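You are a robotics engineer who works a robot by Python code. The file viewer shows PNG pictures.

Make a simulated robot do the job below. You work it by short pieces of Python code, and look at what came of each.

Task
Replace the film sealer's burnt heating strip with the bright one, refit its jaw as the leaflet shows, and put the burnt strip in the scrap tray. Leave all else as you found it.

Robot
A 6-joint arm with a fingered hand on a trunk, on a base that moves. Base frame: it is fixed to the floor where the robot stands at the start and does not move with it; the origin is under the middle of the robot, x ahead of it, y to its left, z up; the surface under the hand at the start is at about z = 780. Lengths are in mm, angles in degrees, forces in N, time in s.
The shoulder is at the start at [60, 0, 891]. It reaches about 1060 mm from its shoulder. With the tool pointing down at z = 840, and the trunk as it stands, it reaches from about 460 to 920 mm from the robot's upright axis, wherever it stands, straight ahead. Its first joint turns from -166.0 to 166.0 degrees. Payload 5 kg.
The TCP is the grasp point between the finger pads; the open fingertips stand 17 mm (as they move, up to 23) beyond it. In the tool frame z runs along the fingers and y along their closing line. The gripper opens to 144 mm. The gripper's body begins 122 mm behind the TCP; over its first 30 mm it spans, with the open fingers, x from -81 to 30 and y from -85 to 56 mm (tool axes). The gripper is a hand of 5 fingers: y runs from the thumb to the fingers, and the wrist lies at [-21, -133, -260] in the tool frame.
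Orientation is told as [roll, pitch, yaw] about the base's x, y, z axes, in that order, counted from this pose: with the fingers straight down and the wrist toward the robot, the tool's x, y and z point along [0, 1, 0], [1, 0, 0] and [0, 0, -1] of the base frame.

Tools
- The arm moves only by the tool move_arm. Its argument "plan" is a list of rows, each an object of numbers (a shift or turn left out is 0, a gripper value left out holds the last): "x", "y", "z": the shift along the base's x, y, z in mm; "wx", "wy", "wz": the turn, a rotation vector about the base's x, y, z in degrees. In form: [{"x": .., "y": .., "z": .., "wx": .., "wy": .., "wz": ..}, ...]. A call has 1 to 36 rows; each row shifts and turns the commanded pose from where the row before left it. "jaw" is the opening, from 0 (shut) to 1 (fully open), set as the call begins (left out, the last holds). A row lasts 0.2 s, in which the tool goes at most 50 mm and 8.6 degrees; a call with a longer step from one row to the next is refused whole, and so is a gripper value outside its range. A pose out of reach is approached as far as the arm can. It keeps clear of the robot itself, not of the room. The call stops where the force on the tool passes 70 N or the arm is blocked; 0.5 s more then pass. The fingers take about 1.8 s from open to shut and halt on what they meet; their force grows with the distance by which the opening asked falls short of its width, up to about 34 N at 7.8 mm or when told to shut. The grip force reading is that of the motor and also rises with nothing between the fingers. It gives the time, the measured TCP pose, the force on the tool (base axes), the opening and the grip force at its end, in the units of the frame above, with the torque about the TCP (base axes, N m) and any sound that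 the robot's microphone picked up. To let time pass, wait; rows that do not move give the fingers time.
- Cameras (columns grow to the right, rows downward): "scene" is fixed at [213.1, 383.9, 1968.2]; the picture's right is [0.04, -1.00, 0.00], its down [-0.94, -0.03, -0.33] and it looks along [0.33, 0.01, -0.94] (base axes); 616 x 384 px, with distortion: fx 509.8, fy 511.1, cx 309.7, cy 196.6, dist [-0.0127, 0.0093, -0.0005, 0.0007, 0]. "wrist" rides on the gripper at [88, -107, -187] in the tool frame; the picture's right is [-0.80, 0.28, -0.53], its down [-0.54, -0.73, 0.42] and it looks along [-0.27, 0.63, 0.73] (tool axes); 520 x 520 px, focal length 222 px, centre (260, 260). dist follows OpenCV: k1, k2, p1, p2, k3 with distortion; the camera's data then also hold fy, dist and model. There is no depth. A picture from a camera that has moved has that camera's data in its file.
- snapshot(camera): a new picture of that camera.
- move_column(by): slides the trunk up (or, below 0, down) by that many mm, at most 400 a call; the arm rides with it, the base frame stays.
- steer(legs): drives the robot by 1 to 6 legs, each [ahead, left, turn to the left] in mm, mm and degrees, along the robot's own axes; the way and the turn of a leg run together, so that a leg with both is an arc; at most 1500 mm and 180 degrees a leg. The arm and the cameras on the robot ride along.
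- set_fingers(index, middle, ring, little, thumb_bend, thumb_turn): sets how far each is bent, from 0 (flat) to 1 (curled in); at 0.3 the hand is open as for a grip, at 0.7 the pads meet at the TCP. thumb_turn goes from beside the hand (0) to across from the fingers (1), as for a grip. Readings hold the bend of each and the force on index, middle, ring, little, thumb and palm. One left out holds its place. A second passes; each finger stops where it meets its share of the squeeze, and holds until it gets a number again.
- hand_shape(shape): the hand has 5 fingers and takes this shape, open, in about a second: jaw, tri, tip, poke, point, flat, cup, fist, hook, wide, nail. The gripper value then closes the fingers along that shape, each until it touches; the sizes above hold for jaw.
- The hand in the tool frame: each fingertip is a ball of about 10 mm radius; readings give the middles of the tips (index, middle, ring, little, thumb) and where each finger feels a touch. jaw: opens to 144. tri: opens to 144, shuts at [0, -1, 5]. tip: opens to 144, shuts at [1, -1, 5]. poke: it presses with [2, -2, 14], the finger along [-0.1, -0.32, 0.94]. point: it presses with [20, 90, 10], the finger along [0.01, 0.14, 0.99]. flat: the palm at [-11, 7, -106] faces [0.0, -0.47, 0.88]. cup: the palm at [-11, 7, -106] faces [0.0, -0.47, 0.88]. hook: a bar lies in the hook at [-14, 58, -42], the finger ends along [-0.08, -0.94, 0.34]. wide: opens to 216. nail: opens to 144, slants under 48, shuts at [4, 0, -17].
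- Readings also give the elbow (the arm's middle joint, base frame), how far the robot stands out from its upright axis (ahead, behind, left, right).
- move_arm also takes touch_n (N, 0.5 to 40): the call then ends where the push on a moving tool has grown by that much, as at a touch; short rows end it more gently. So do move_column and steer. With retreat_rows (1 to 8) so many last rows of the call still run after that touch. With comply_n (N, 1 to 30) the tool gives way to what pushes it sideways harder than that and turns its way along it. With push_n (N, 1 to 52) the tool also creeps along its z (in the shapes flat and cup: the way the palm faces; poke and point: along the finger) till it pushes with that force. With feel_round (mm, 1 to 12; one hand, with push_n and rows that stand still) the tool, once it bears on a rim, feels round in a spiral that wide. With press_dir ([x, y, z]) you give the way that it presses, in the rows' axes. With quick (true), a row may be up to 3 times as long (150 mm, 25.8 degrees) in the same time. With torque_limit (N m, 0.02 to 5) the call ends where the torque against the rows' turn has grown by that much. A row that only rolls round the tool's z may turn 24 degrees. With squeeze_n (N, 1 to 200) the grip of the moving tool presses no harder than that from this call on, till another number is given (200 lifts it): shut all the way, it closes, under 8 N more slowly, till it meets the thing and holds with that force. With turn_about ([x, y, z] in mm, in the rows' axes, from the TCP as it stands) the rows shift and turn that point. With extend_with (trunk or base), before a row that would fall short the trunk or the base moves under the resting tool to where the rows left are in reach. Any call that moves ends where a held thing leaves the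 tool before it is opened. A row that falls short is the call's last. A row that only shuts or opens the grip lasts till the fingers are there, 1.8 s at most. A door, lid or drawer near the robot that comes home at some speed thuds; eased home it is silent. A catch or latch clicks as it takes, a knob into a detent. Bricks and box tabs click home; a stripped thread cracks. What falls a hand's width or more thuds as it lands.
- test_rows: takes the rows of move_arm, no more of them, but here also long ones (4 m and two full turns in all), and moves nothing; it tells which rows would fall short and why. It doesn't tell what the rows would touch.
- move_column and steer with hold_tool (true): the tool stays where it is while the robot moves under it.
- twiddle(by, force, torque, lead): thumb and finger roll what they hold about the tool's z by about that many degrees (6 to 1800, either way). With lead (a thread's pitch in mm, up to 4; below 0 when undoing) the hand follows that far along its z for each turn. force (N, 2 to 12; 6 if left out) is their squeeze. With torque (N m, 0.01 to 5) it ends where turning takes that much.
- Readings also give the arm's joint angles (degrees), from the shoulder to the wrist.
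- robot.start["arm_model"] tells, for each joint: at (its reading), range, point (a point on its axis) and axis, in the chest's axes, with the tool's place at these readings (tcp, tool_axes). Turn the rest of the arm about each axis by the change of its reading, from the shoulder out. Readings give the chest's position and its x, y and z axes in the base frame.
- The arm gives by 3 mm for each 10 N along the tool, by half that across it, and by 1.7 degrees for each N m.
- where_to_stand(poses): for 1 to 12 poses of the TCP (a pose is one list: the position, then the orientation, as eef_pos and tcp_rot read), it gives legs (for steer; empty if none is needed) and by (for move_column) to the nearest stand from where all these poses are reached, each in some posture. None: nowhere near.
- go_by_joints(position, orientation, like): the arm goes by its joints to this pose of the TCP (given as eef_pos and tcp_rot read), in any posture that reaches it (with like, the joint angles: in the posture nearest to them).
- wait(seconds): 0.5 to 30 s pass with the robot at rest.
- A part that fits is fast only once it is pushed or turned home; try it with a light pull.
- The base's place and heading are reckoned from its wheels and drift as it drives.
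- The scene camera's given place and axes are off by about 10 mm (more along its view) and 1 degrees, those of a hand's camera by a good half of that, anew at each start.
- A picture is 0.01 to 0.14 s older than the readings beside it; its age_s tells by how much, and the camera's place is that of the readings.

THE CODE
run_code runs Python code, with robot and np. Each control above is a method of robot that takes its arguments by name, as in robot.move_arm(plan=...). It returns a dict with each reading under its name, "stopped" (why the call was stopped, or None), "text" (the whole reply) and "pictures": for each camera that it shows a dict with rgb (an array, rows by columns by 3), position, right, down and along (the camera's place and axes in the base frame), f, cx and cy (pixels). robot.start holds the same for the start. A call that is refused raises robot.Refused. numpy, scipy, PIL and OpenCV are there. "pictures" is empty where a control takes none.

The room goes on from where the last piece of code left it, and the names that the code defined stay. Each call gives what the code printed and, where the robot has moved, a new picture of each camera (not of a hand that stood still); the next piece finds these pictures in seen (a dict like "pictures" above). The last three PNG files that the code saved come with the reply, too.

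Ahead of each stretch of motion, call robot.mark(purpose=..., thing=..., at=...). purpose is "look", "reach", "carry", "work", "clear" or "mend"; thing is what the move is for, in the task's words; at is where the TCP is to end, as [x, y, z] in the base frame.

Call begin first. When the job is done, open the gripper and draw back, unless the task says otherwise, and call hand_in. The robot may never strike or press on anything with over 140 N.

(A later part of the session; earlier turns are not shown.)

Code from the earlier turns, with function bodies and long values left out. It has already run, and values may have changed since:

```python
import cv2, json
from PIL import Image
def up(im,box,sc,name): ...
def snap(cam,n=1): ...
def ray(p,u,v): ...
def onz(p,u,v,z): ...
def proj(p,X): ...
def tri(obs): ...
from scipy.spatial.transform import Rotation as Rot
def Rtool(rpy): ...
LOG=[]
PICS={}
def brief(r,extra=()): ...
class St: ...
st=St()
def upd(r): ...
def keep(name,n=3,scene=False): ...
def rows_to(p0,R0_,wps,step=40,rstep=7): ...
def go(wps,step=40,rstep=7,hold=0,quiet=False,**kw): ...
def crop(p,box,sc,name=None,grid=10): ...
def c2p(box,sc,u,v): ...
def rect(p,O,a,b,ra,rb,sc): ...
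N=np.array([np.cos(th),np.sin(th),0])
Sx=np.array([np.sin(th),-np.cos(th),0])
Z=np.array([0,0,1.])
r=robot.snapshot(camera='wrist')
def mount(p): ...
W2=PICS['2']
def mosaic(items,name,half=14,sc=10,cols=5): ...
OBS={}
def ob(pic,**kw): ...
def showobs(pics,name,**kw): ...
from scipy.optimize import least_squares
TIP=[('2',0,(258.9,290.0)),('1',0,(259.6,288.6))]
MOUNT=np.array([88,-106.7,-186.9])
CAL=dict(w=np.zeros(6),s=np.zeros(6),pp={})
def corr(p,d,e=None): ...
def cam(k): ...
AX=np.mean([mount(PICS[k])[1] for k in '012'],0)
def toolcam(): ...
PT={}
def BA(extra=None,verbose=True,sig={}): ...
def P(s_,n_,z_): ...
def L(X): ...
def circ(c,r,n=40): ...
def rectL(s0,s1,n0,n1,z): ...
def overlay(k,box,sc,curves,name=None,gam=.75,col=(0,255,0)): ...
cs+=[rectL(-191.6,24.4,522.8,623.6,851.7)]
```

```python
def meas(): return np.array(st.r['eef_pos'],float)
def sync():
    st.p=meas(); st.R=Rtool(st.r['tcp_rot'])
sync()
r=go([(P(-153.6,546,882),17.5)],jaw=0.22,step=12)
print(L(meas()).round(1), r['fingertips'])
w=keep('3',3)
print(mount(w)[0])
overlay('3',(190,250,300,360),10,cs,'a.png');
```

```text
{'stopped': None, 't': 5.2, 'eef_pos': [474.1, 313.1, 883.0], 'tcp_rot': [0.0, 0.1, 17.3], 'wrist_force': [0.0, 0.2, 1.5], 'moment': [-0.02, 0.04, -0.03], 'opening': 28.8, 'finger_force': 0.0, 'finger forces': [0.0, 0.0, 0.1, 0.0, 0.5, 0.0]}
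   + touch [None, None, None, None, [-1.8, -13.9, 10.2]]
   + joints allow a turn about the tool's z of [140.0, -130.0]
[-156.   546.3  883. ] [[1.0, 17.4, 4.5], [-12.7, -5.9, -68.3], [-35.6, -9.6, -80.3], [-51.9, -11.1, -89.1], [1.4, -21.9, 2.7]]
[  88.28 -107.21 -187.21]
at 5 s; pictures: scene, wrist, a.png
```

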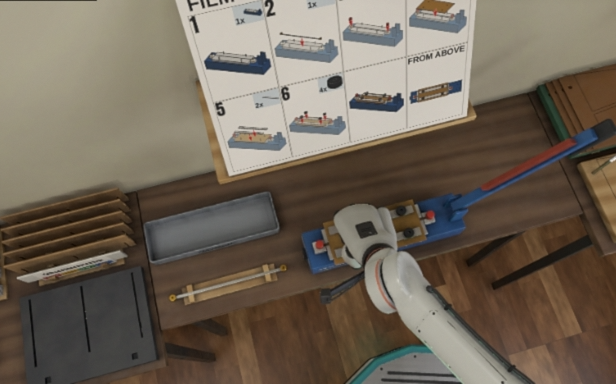

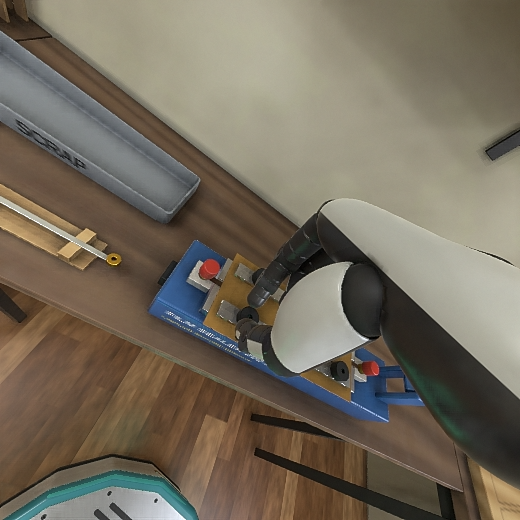

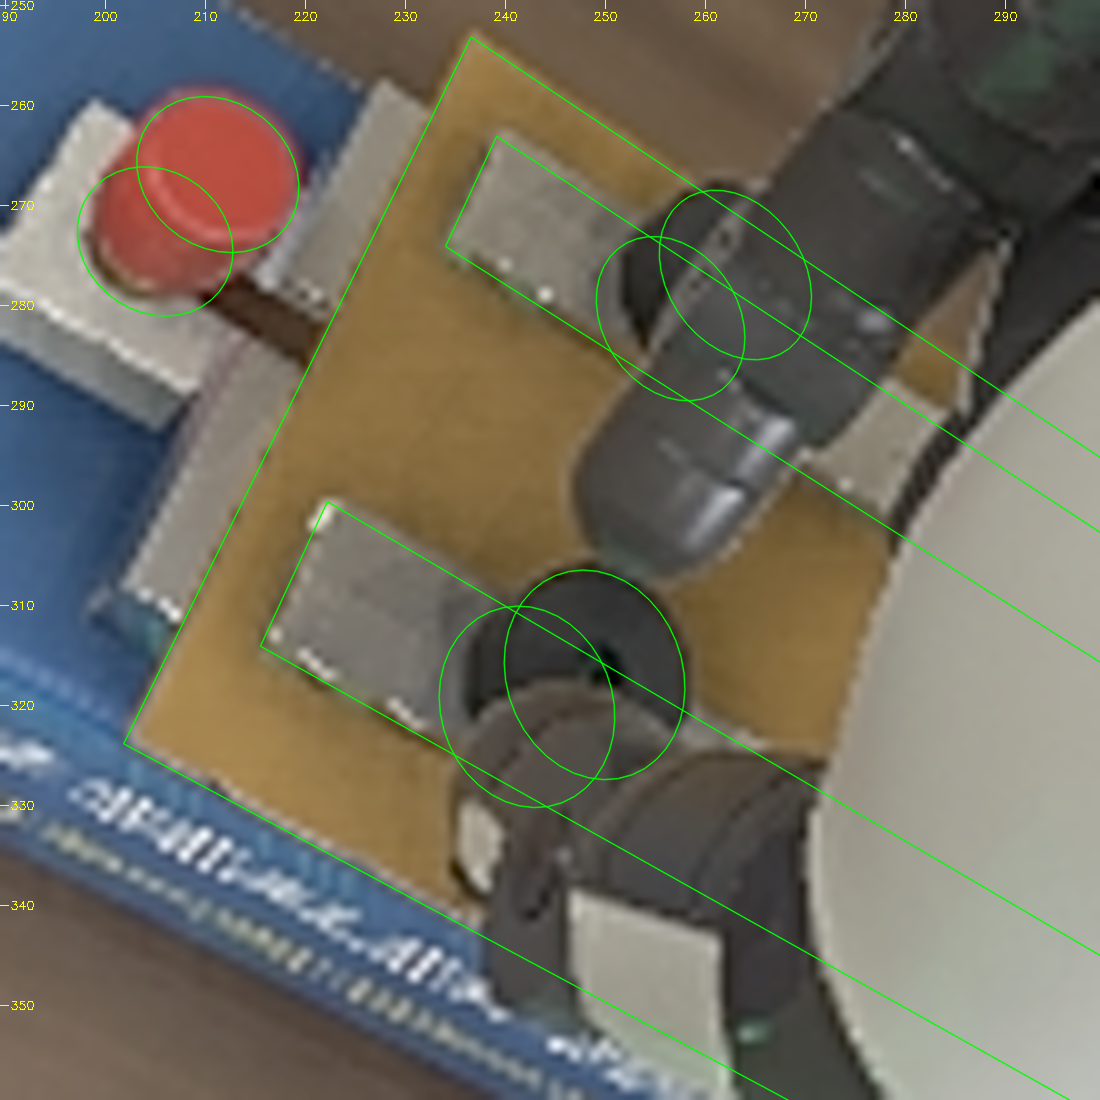

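```python
print(st.r['bend'],LOG[-2]['bend'],LOG[-3]['bend'])
r=upd(robot.wait(seconds=0.5)); print(r['text'])
w=keep('3b',3)
print(mount(w)[0], w['position'], PICS['3']['position'])
overlay('3b',(190,250,300,360),10,cs,'a.png');
```

```text
[0.66, 0.94, 0.96, 0.97, 0.62, 1.0] [0.58, 0.93, 0.95, 0.96, 0.59, 1.0] [0.58, 0.93, 0.95, 0.96, 0.59, 1.0]
t: 5.7
eef_pos: [474.2, 313.1, 881.9]
tcp_rot: [0.0, 0.0, 17.3]
wrist_force: [-0.4, -0.1, -0.1]
mean force: [-0.05, 0.27, -0.42]
moment: [0.01, -0.03, 0.06]
opening: 30.7
finger_force: 0.0
shape: tip
bend: [0.6, 0.93, 0.95, 0.96, 0.61, 1.0]
finger forces: [0.1, 0.0, 0.1, 0.1, 0.0, 0.1]
fingertips: [[0.0, 26.7, 6.4], [-12.2, -4.9, -66.4], [-34.8, -10.0, -79.1], [-50.6, -11.8, -88.3], [-0.6, -27.8, 4.4]]
joint angles: [-40.6, -8.4, 0.0, 118.4, -34.2, 43.6, 26.1]
elbow: [48.6, -4.9, 1243.9]
trunk travel left (down, up): [-300.0, 290.0]
robot x, y, heading: [-3.2, -1.5, 0.0]
stands out: [541.0, 319.0, 376.0, 319.0]
chest position: [0.5, 0.4, 891.5]
chest axes: [[1.0, 0.0, -0.0004], [0.0, 1.0, -0.001], [0.0004, 0.001, 1.0]]
[  88.34 -106.76 -188.3 ] [ 346.   365.7 1070.2] [ 345.8  365.6 1070.4]
at 6 s; pictures: scene, wrist, a.png
```

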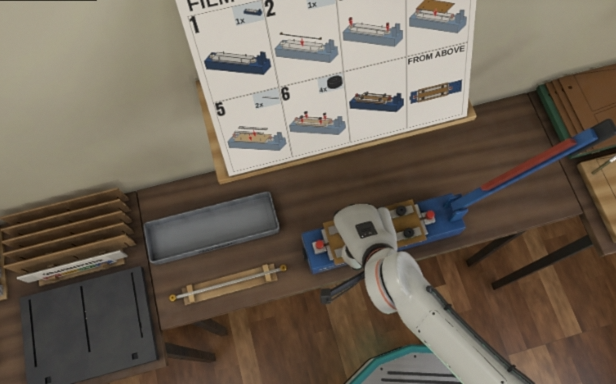

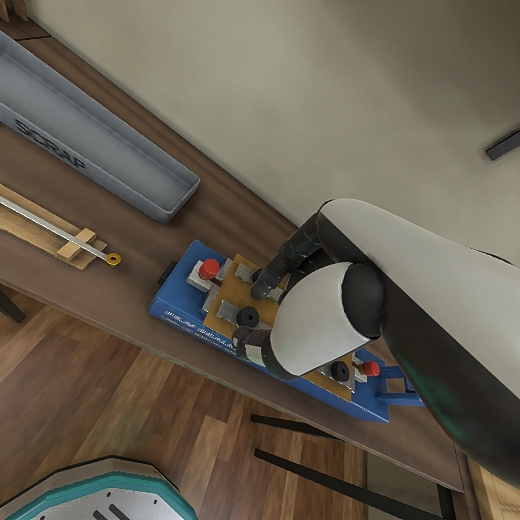

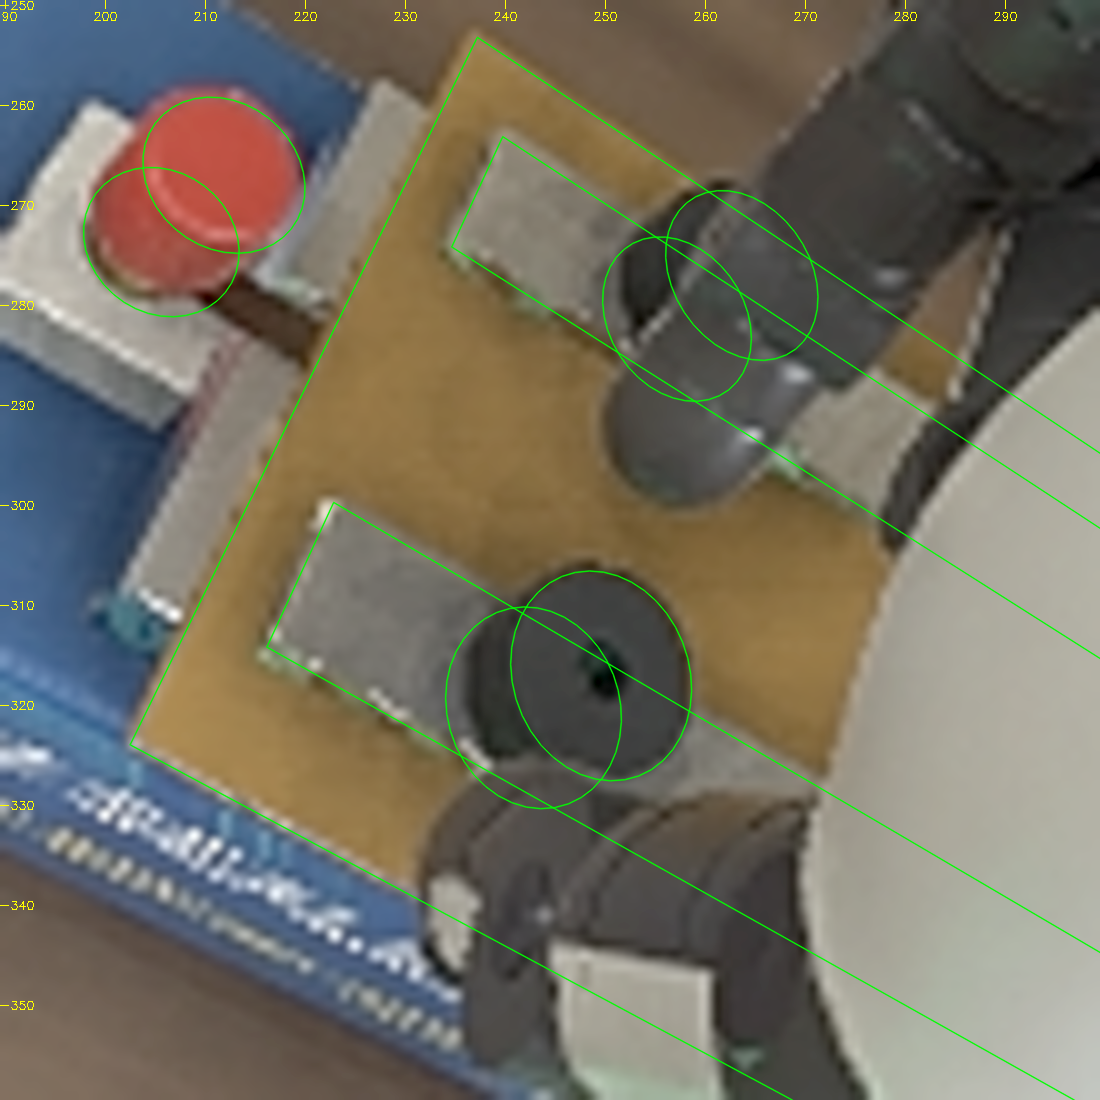

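```python
def rows_rel(ds=0,dn=0,dz=0,n=1,wz=0):
    d=P(ds,dn,dz)/n
    return [dict(x=float(d[0]),y=float(d[1]),z=float(d[2]),wz=wz/n) for i in range(n)]
def mv(rows,quiet=False,**kw):
    r=upd(robot.move_arm(plan=rows,**kw))
    if not quiet: brief(r); print('   L',L(meas()).round(1),'tips',r['fingertips'][0],r['fingertips'][4])
    return r
r=mv(rows_rel(1.2,-2,-5,1)+rows_rel(0,0,-12,6),touch_n=2.0)
print(r['text'])
w=keep('4',3); print(mount(w)[0])
overlay('4',(190,250,300,360),10,cs,'a.png');
```

```text
{'stopped': "stopped in row 6: the force on the tool changed by as much as was asked; the commanded pose now lies on the row's line, as far along as the tool got", 't': 7.4, 'eef_pos': [472.8, 311.5, 872.7], 'tcp_rot': [0.0, 0.0, 17.8], 'wrist_force': [0.0, -0.9, 0.7], 'moment': [0.06, 0.02, -0.05], 'opening': 30.6, 'finger_force': 0.1, 'finger forces': [0.2, 0.0, 0.0, 0.0, 0.0, 0.0]}
   + joints allow a turn about the tool's z of [210.0, -10.0]
   + stopped in row 6 the force on the tool changed by as much as was asked; the commanded pose now lies on the row's line, as far along as the tool got
   L [-154.9  544.6  872.7] tips [0.0, 26.7, 6.4] [-0.6, -27.8, 4.4]
t: 7.4
eef_pos: [472.8, 311.5, 872.7]
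tcp_rot: [0.0, 0.0, 17.8]
wrist_force: [0.0, -0.9, 0.7]
moment: [0.06, 0.02, -0.05]
opening: 30.6
finger_force: 0.1
shape: tip
bend: [0.6, 0.93, 0.95, 0.96, 0.61, 1.0]
finger forces: [0.2, 0.0, 0.0, 0.0, 0.0, 0.0]
fingertips: [[0.0, 26.7, 6.4], [-12.2, -4.9, -66.4], [-34.8, -10.0, -79.1], [-50.6, -11.8, -88.3], [-0.6, -27.8, 4.4]]
joint angles: [-40.5, -8.3, 0.0, 119.7, -34.0, 41.9, 26.7]
elbow: [48.6, -4.9, 1243.9]
joints allow a turn about the tool's z of: [210.0, -10.0]
trunk travel left (down, up): [-300.0, 290.0]
robot x, y, heading: [-3.2, -1.5, 0.0]
stands out: [539.0, 319.0, 374.0, 319.0]
chest position: [0.5, 0.4, 891.4]
chest axes: [[1.0, 0.0, -0.0004], [0.0, 1.0, -0.001], [0.0004, 0.001, 1.0]]
stopped in row 6: the force on the tool changed by as much as was asked; the commanded pose now lies on the row's line, as far along as the tool got
[  87.13 -105.2  -186.3 ]
at 7 s; pictures: scene, wrist, a.png
```

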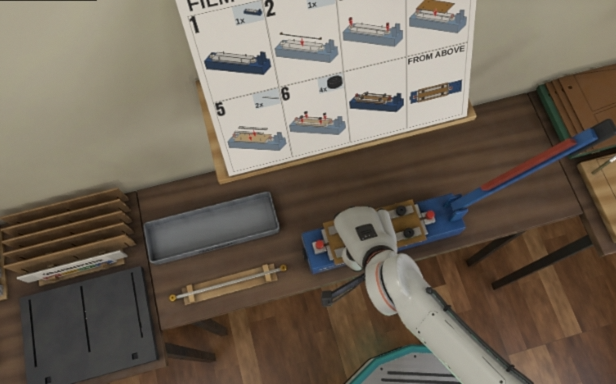

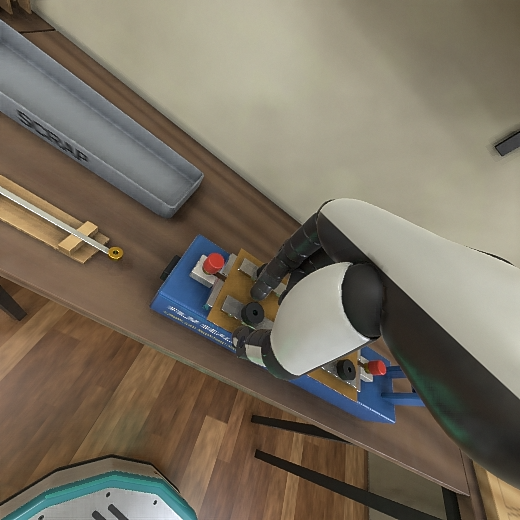

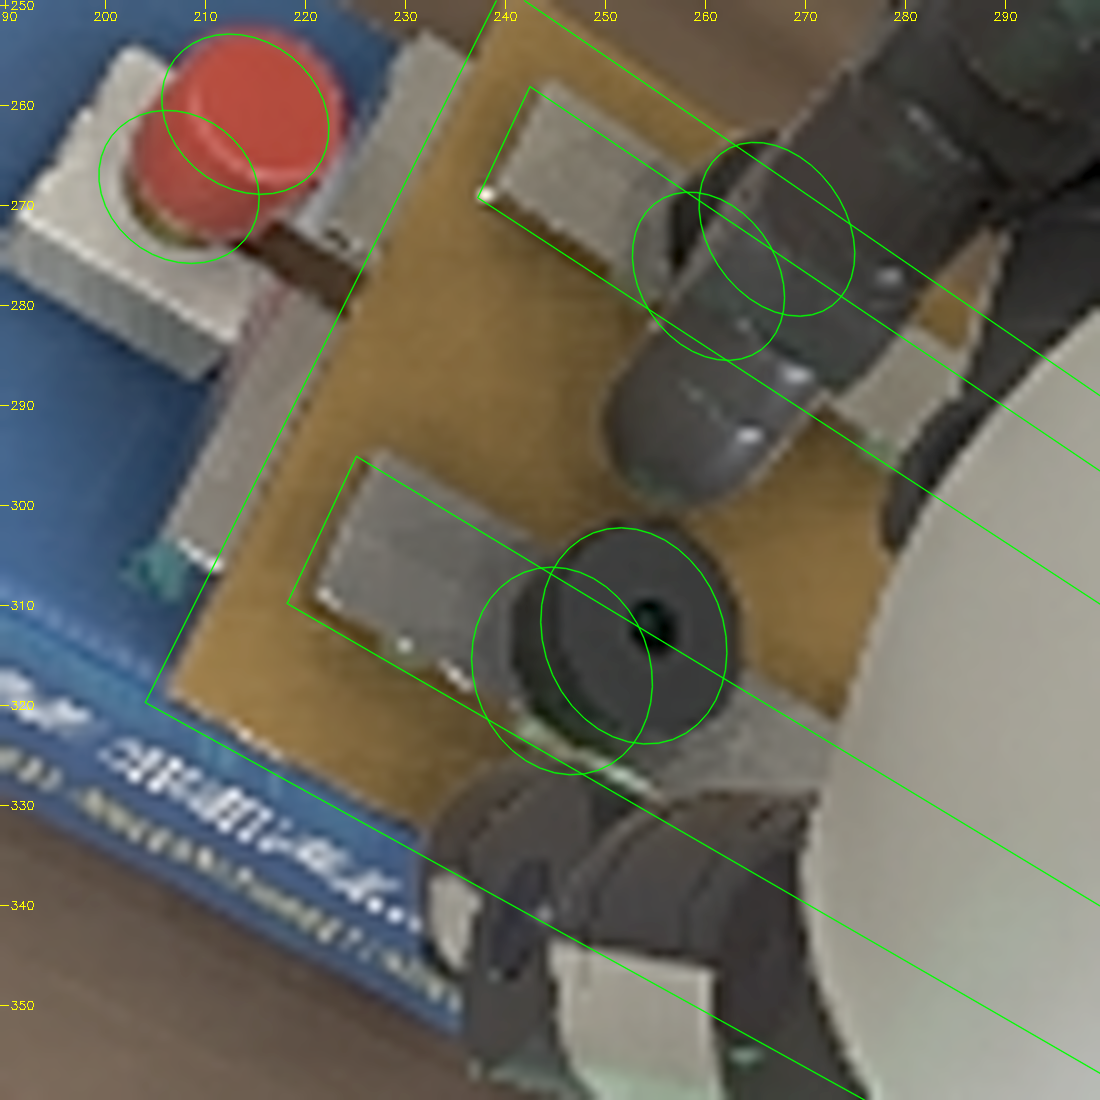

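```python
r=mv(rows_rel(0,0,3.5,1))
w=keep('5',3); print(mount(w)[0])
robot.mark(purpose='work',thing='near left jaw nut',at=[473,311,880])
r=upd(robot.twiddle(by=-1800,lead=-1.0)); print(r['text'])
w=keep('6',3); print(mount(w)[0])
overlay('6',(190,250,300,360),10,[],'a.png');
```

```text
{'stopped': None, 't': 7.8, 'eef_pos': [474.1, 311.1, 875.4], 'tcp_rot': [0.1, 0.0, 17.8], 'wrist_force': [-0.2, 0.2, -1.0], 'moment': [0.0, -0.02, -0.01], 'opening': 30.6, 'finger_force': 0.0, 'finger forces': [0.0, 0.0, 0.1, 0.0, 0.0, 0.0]}
   + joints allow a turn about the tool's z of [150.0, -10.0]
   L [-154.1  545.7  875.4] tips [0.0, 26.7, 6.4] [-0.6, -27.8, 4.4]
[  87.63 -106.72 -186.15]
t: 41.4
eef_pos: [464.3, 311.5, 876.2]
tcp_rot: [-0.4, 0.1, -111.5]
wrist_force: [0.3, -0.3, 5.4]
moment: [0.3, -0.27, -0.01]
opening: 28.3
finger_force: 0.0
shape: tip
bend: [0.63, 0.93, 0.95, 0.96, 0.63, 1.0]
finger forces: [0.1, 0.0, 0.1, 0.1, 19.3, 0.1]
fingertips: [[0.1, 22.0, 4.6], [-11.7, -4.5, -66.7], [-34.6, -11.1, -77.9], [-52.3, -11.2, -88.0], [0.3, -24.3, 4.1]]
touch: [-, -, -, -, [-1.7, -26.7, 16.8]]
joint angles: [-45.4, 29.7, 0.0, 71.5, -74.9, 148.4, 94.8]
elbow: [205.0, 149.5, 1179.5]
the wrist leant on something, up to 79 N
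trunk travel left (down, up): [-300.0, 290.0]
robot x, y, heading: [-3.0, -1.7, -0.1]
stands out: [612.0, 319.0, 507.0, 319.0]
chest position: [0.8, 0.5, 891.7]
chest axes: [[1.0, -0.001, -0.0005], [0.001, 1.0, -0.0014], [0.0005, 0.0014, 1.0]]
hardest press of base, trunk or arm so far: 78 N
stops so far: 1
stopped: the arm was blocked (hand on something outside); the commanded pose is now the measured one
fingers rolled: -170.0
strokes: 3
[  88.92 -108.52 -186.64]
at 41 s; hardest press of base, trunk or arm so far: 78 N; pictures: scene, wrist, a.png
```

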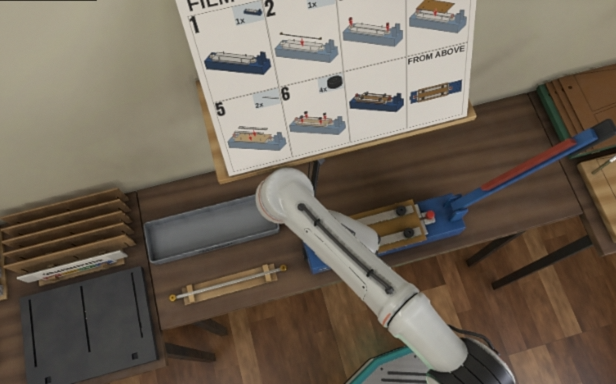

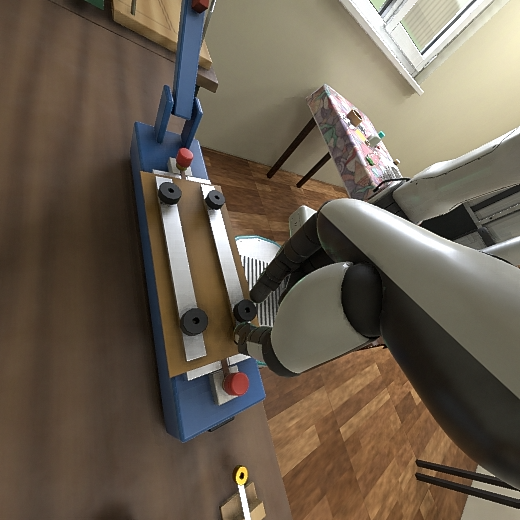

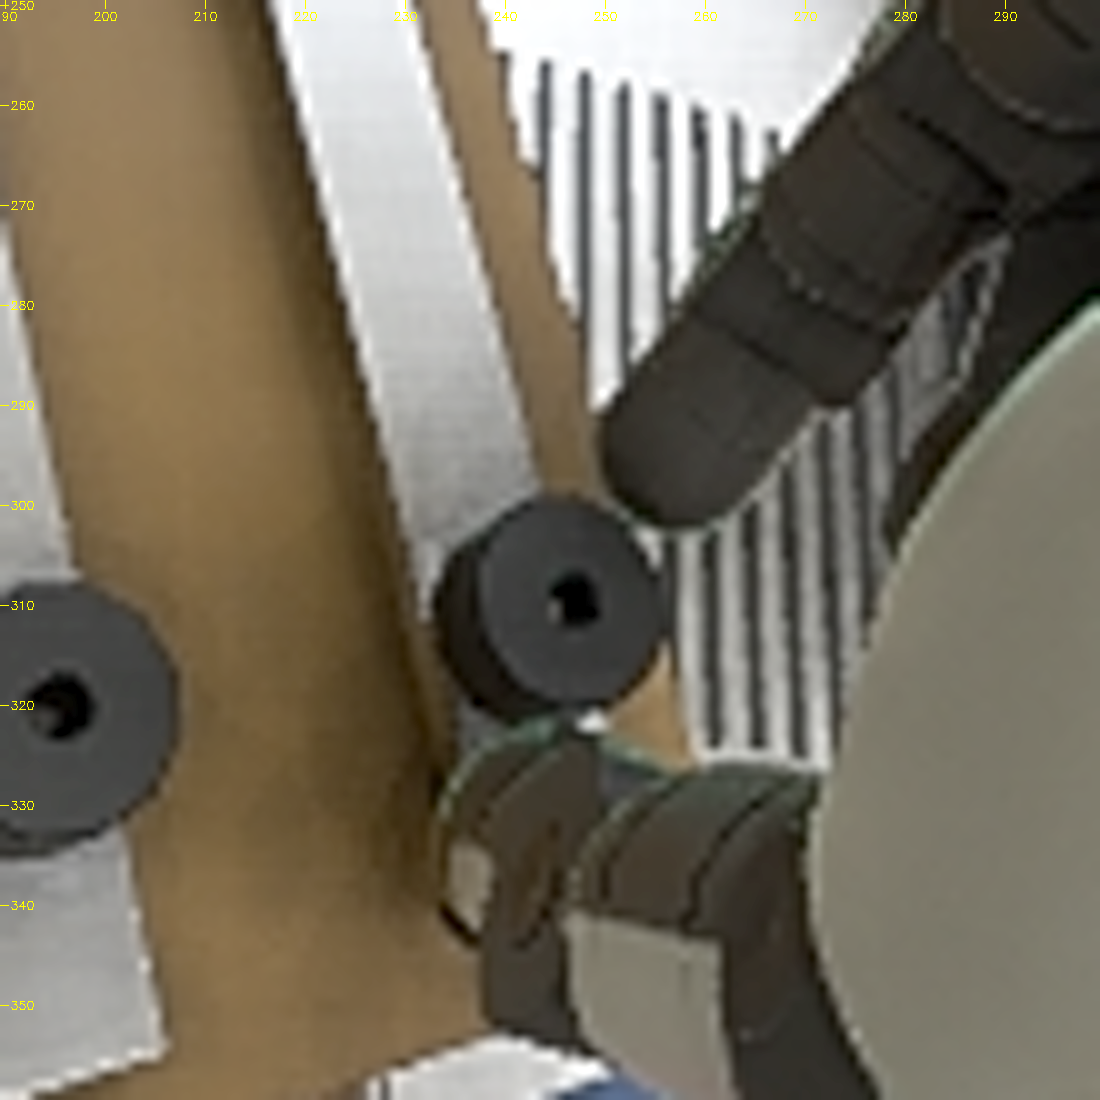

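```python
AM=robot.start['arm_model']; Q0=np.array(AM['at']); JP=np.array(AM['point']); JA=np.array(AM['axis'])
def FK(q,chest=None):
    chest=np.array(st.r['chest position']) if chest is None else chest
    R=np.eye(3);t=np.zeros(3);pts=[];axs=[]
    for i in range(7):
        pts.append(R@JP[i]+t+chest);axs.append(R@JA[i])
        if i==2: continue
        Ri=Rot.from_rotvec(JA[i]/np.linalg.norm(JA[i])*np.radians(q[i]-Q0[i])).as_matrix()
        t=t+R@(JP[i]-Ri@JP[i]);R=R@Ri
    return R@np.array(AM['tcp'])+t+chest,R@np.array(AM['tool_axes']).T,np.array(pts),np.array(axs)
def IK(p,R,q0,chest=None):
    idx=[0,1,3,4,5,6]
    def f(x):
        q=np.zeros(7);q[idx]=x;a,b,_,_=FK(q,chest)
        return np.r_[a-p,Rot.from_matrix(b@R.T).as_rotvec()*300]
    o=least_squares(f,np.array(q0)[idx]);q=np.zeros(7);q[idx]=o.x
    return q,o.cost
q=np.array(st.r['joint angles']);a,b,pts,axs=FK(q);print(a,[L(p).round() for p in pts],[L(x).round(2) for x in axs[4:]])
qn=np.array(LOG[-2]['joint angles'])
for name,(s_,n_) in dict(NL=(-154.5,544),FL=(-154.5,598.5),NR=(-14.5,544),FR=(-14.5,598.5),cL=(-214.5,571),cR=(45.5,571)).items():
    print(name)
    q0,_=IK(P(s_,n_,878),Rtool([0,0,17.5]),qn)
    for sg in (-1,1):
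        q=q0
        for ph in range(0,121,10):
            q,c=IK(P(s_,n_,878),Rtool([0,0,17.5+sg*ph]),q)
            if ph%30==0 and (ph or sg<0):
                _,_,pts,_=FK(q);print('  ',sg*ph,q.round().astype(int)[[0,1,3,4,5,6]],round(c,1),L(pts[5]).round(),L(pts[6]).round())
```

```text
[464.67002269 309.97374335 878.25840691] [array([ 19.,  58., 720.]), array([ 19.,  58., 892.]), array([ -6., 104., 984.]), array([ -79.,  242., 1180.]), array([-143.,  363., 1193.]), array([-271.,  605., 1139.]), array([-239.,  578., 1083.])] [array([-0.46,  0.87, -0.19]), array([-0.35,  0.18, -0.92]), array([ 0.46, -0.38, -0.8 ])]
NL
   0 [-41  -8 119 -35  43  27] 0.0 [-133.  411. 1138.] [-133.  453. 1082.]
   -30 [-49  -2 113 -58  66  62] 0.0 [-203.  418. 1138.] [-182.  454. 1082.]
   -60 [-52   8 101 -66  93  78] 0.0 [-259.  459. 1138.] [-223.  480. 1082.]
   -90 [-51  19  87 -70 118  87] 0.0 [-288.  523. 1138.] [-246.  523. 1082.]
   -120 [-47  29  73 -75 142  92] 0.0 [-281.  592. 1138.] [-244.  571. 1082.]
   30 [-31  -7 118   8  40 -39] 0.0 [ -69.  439. 1138.] [ -90.  476. 1082.]
   60 [-24   1 110  21  61 -89] 0.0 [ -28.  496. 1138.] [ -65.  517. 1082.]
   90 [ -22   11   97   14   86 -123] 0.0 [ -21.  565. 1138.] [ -63.  565. 1082.]
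   120 [ -24   22   83   -3  111 -154] 0.0 [ -50.  629. 1138.] [ -86.  608. 1082.]
FL
   0 [-38   0 111 -32  42  23] 0.0 [-133.  465. 1138.] [-133.  507. 1082.]
   -30 [-46   5 105 -56  65  59] 0.0 [-203.  472. 1138.] [-182.  509. 1082.]
   -60 [-49  15  92 -66  92  74] 0.0 [-259.  513. 1138.] [-223.  534. 1082.]
   -90 [-48  27  76 -72 120  81] 0.0 [-288.  577. 1138.] [-246.  577. 1082.]
   -120 [-44  38  59 -84 152  80] 0.0 [-281.  647. 1138.] [-244.  626. 1082.]
   30 [-29   1 109   8  41 -41] 0.0 [ -69.  494. 1138.] [ -90.  530. 1082.]
   60 [-23   9 100  20  63 -90] 0.0 [ -28.  550. 1138.] [ -65.  571. 1082.]
   90 [ -22   20   86   12   90 -123] 0.0 [ -21.  620. 1138.] [ -63.  620. 1082.]
   120 [ -24   32   69   -6  118 -155] 0.0 [ -50.  684. 1138.] [ -86.  663. 1082.]
NR
   0 [-19 -14 124 -12  38  -6] 0.0 [   7.  411. 1138.] [   7.  453. 1082.]
   -30 [-30 -11 122 -49  54  48] 0.0 [ -63.  418. 1138.] [ -42.  454. 1082.]
   -60 [-37  -2 113 -62  79  72] 0.0 [-119.  459. 1138.] [ -83.  480. 1082.]
   -90 [-37   9 100 -67 104  84] 0.0 [-148.  523. 1138.] [-106.  523. 1082.]
   -120 [-34  19  87 -70 127  93] 0.0 [-141.  592. 1138.] [-104.  571. 1082.]
   30 [-10  -8 119  19  50 -70] 0.0 [  71.  439. 1138.] [  50.  476. 1082.]
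   60 [  -6    2  109   19   74 -109] 0.0 [ 112.  496. 1138.] [  75.  517. 1082.]
   90 [  -6   13   96    6   99 -140] 0.0 [ 119.  565. 1138.] [  77.  565. 1082.]
   120 [ -10   22   83  -13  122 -171] 0.0 [  90.  629. 1138.] [  54.  608. 1082.]
FR
   0 [-19  -5 116 -12  37  -7] 0.0 [   7.  465. 1138.] [   7.  507. 1082.]
   -30 [-29  -2 113 -48  52  47] 0.0 [ -63.  472. 1138.] [ -42.  509. 1082.]
   -60 [-34   6 104 -62  79  70] 0.0 [-119.  513. 1138.] [ -83.  534. 1082.]
   -90 [-35  17  90 -68 105  81] 0.0 [-148.  577. 1138.] [-106.  577. 1082.]
   -120 [-33  28  74 -74 132  86] 0.0 [-141.  647. 1138.] [-104.  626. 1082.]
   30 [-11   0 110  19  50 -68] 0.0 [  71.  494. 1138.] [  50.  530. 1082.]
   60 [  -7   10   99   18   75 -107] 0.0 [ 112.  550. 1138.] [  75.  571. 1082.]
   90 [  -7   21   84    5  101 -138] 0.0 [ 119.  620. 1138.] [  77.  620. 1082.]
   120 [ -11   32   68  -16  128 -172] 0.0 [  90.  684. 1138.] [  54.  663. 1082.]
cL
   0 [-47   0 111 -40  46  34] 0.0 [-193.  438. 1138.] [-193.  480. 1082.]
   -30 [-54   7 103 -59  71  64] 0.0 [-263.  445. 1138.] [-242.  481. 1082.]
   -60 [-56  17  90 -67  98  77] 0.0 [-319.  486. 1138.] [-283.  507. 1082.]
   -90 [-54  29  73 -74 126  83] 0.0 [-348.  550. 1138.] [-306.  550. 1082.]
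   -120 [-50  39  56 -88 159  79] 0.0 [-341.  619. 1138.] [-304.  598. 1082.]
   30 [-37   0 111   1  39 -27] 0.0 [-129.  466. 1138.] [-150.  503. 1082.]
   60 [-31   6 103  20  57 -81] 0.0 [ -88.  523. 1138.] [-125.  544. 1082.]
   90 [ -28   17   90   15   83 -116] 0.0 [ -81.  592. 1138.] [-123.  592. 1082.]
   120 [ -30   28   74   -1  111 -147] 0.0 [-110.  656. 1138.] [-146.  635. 1082.]
cR
   0 [-10  -9 119  -2  38 -22] 0.0 [  67.  438. 1138.] [  67.  480. 1082.]
   -30 [-21  -8 119 -43  48  39] 0.0 [  -3.  445. 1138.] [  18.  481. 1082.]
   -60 [-28   0 111 -60  73  67] 0.0 [ -59.  486. 1138.] [ -23.  507. 1082.]
   -90 [-30  10  98 -67  99  81] 0.0 [ -88.  550. 1138.] [ -46.  550. 1082.]
   -120 [-28  21  84 -71 124  88] 0.0 [ -81.  619. 1138.] [ -44.  598. 1082.]
   30 [ -2  -2 113  21  55 -79] 0.0 [ 131.  466. 1138.] [ 110.  503. 1082.]
   60 [   1    8  101   17   80 -115] 0.0 [ 172.  523. 1138.] [ 135.  544. 1082.]
   90 [  -1   19   87    2  105 -146] 0.0 [ 179.  592. 1138.] [ 137.  592. 1082.]
   120 [  -5   28   73  -20  130 -179] 0.0 [ 150.  656. 1138.] [ 114.  635. 1082.]
at 41 s; hardest press of base, trunk or arm so far: 78 N; pictures: none, as the robot has not moved
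```

```python
S6=snap('scene',6)
d=np.abs(S6['rgb'].astype(int)-PICS['S1']['rgb'].astype(int)).max(2)
o=np.vstack([S6['rgb'],np.repeat(np.clip(d*5,0,255).astype(np.uint8)[...,None],3,2)])
Image.fromarray(cv2.resize(o,None,fx=1.8,fy=1.8,interpolation=cv2.INTER_CUBIC)).save('a.png')
crop(PICS['6'],(120,120,290,290),8,'b.png');crop(PICS['6'],(140,290,300,500),6,'c.png');
```

```text
at 41 s; hardest press of base, trunk or arm so far: 78 N; pictures: a.png, b.png, c.png
```

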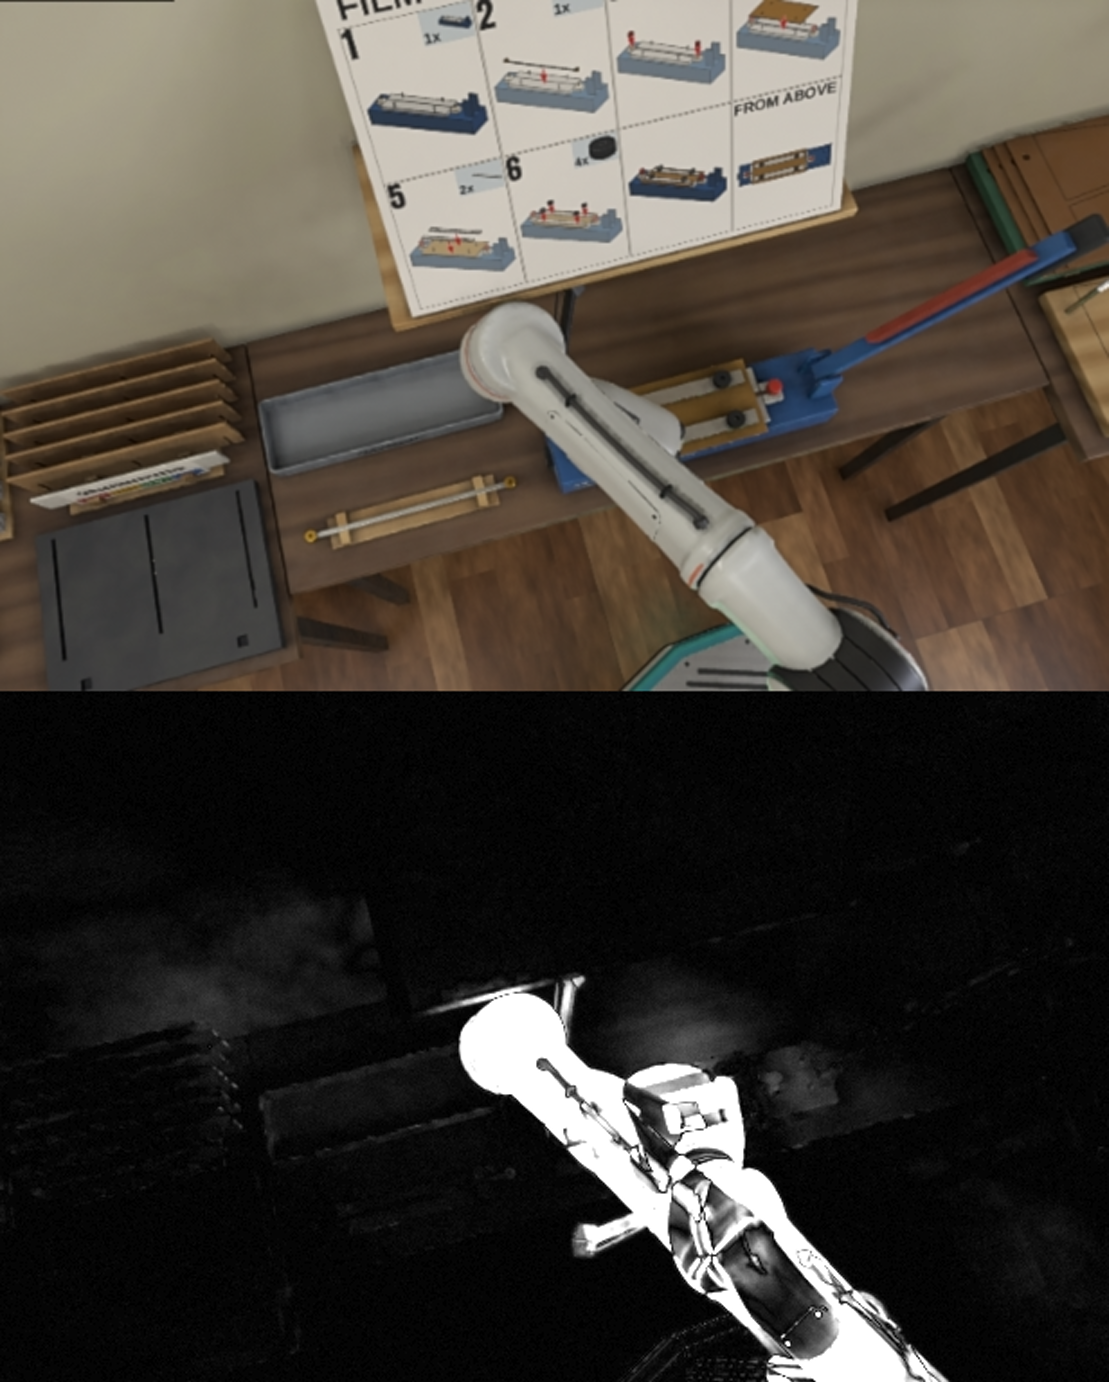

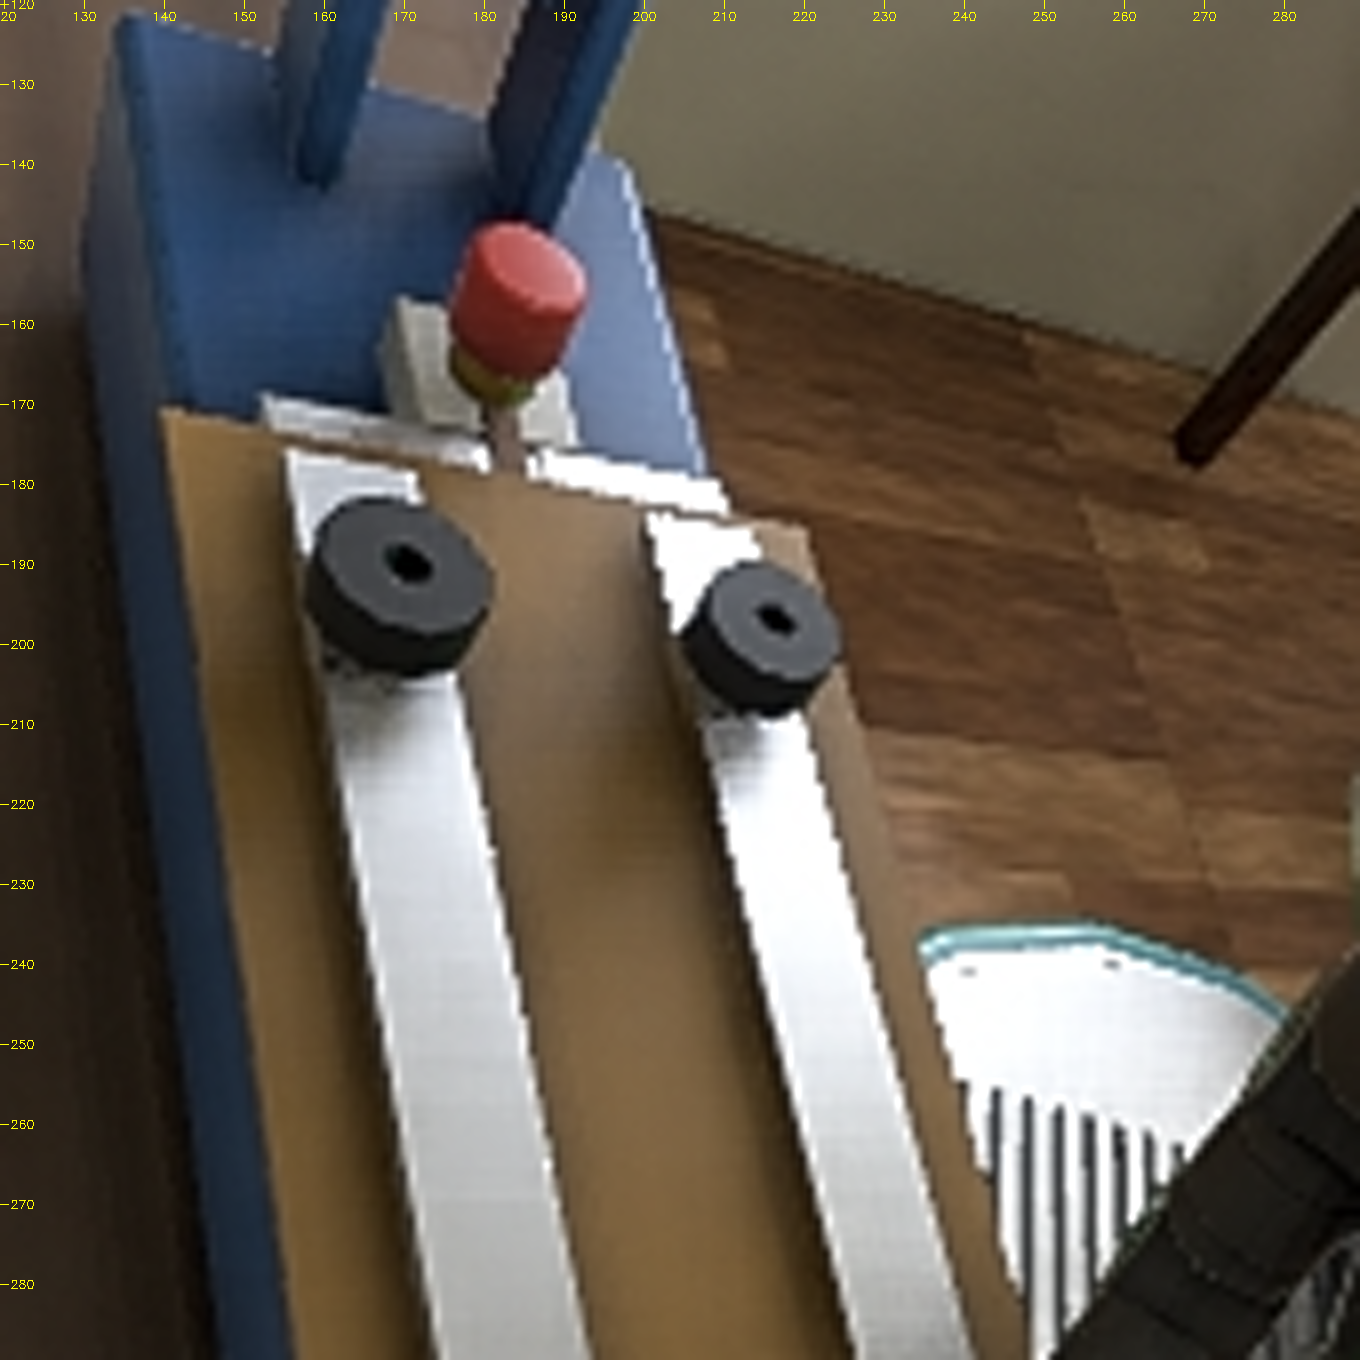

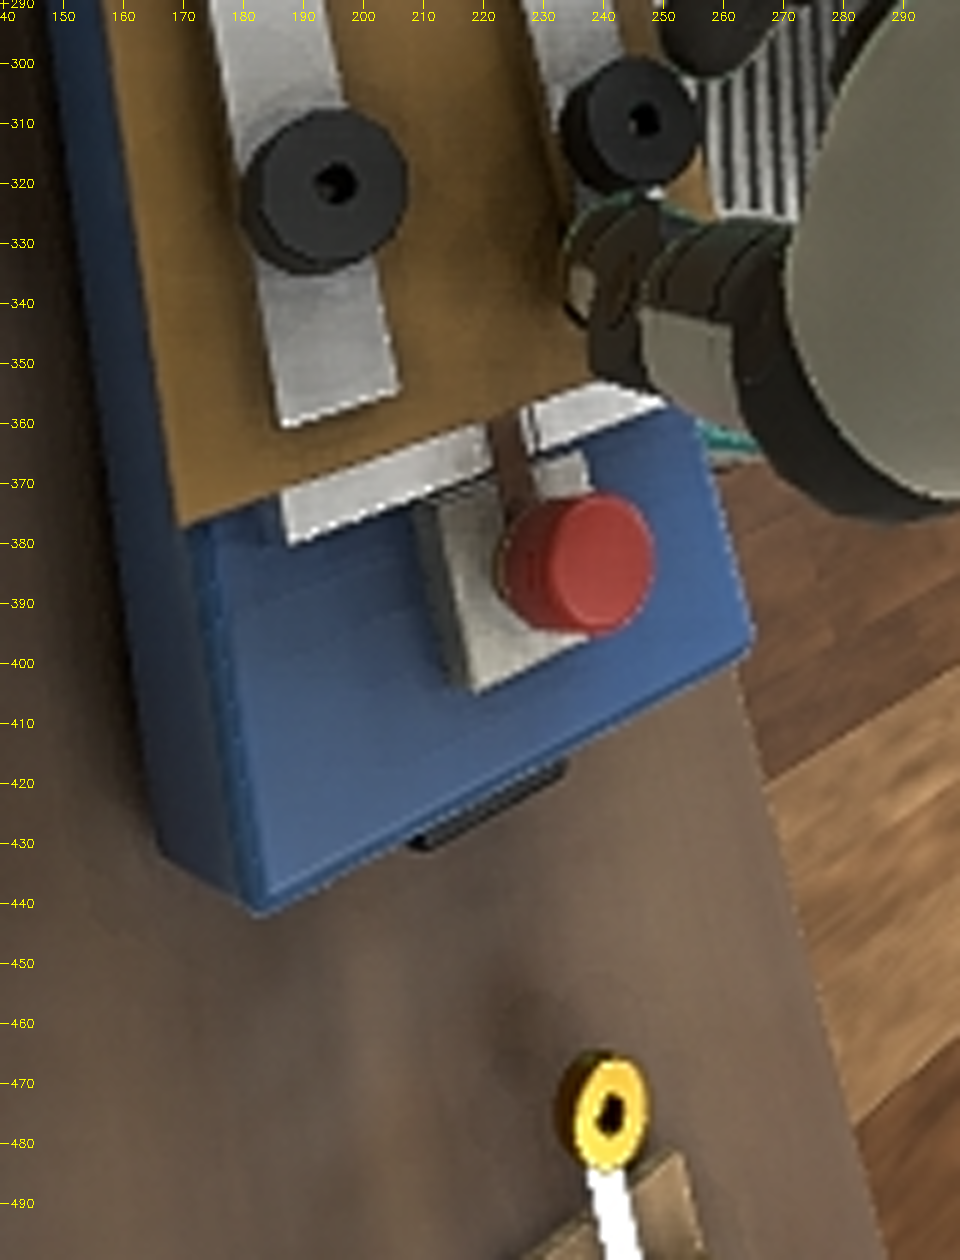

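```python
bA=(120,120);bB=(140,290)
ob('6',nFR=c2p(bA,8,407,563),nNR=c2p(bA,8,776,619),capR=c2p(bA,8,527,271),covFR=c2p(bA,8,160,408),covNR=c2p(bA,8,805,526),
   nFL=c2p(bB,6,335,184),capL=c2p(bB,6,598,561),covFL=c2p(bB,6,178,529),eyeR=c2p(bB,6,612,1113),barFLa=c2p(bB,6,281,429))
ob('S0',nNR=(130+835/3-.33,150+247/3-.33))
ob('3b',nNL=(249.9,316.6),capL=(212.1,265.7),covFL=(236.9,252.9),covNL=(202.5,323.6),barNLa=(222.3,299.4),barFLa=(239.6,262.3),eyeR=(113.8,259.6),capR=(373,368.5),nNR=(342,370))
ob('4',nNL=(254.6,312.2),capL=(216.1,259.9),covNL=(206.0,319.0),barNLa=(227.0,294.4),barFLa=(244.3,257.3),eyeR=(115.5,253.2),capR=(380,367.5),nNR=(348,368.5))
showobs(['6','S0'],'a.png',half=14,sc=9,cols=6); showobs(['3b','4'],'b.png',half=14,sc=9,cols=6)
```

```text
at 41 s; hardest press of base, trunk or arm so far: 78 N; pictures: a.png, b.png
```

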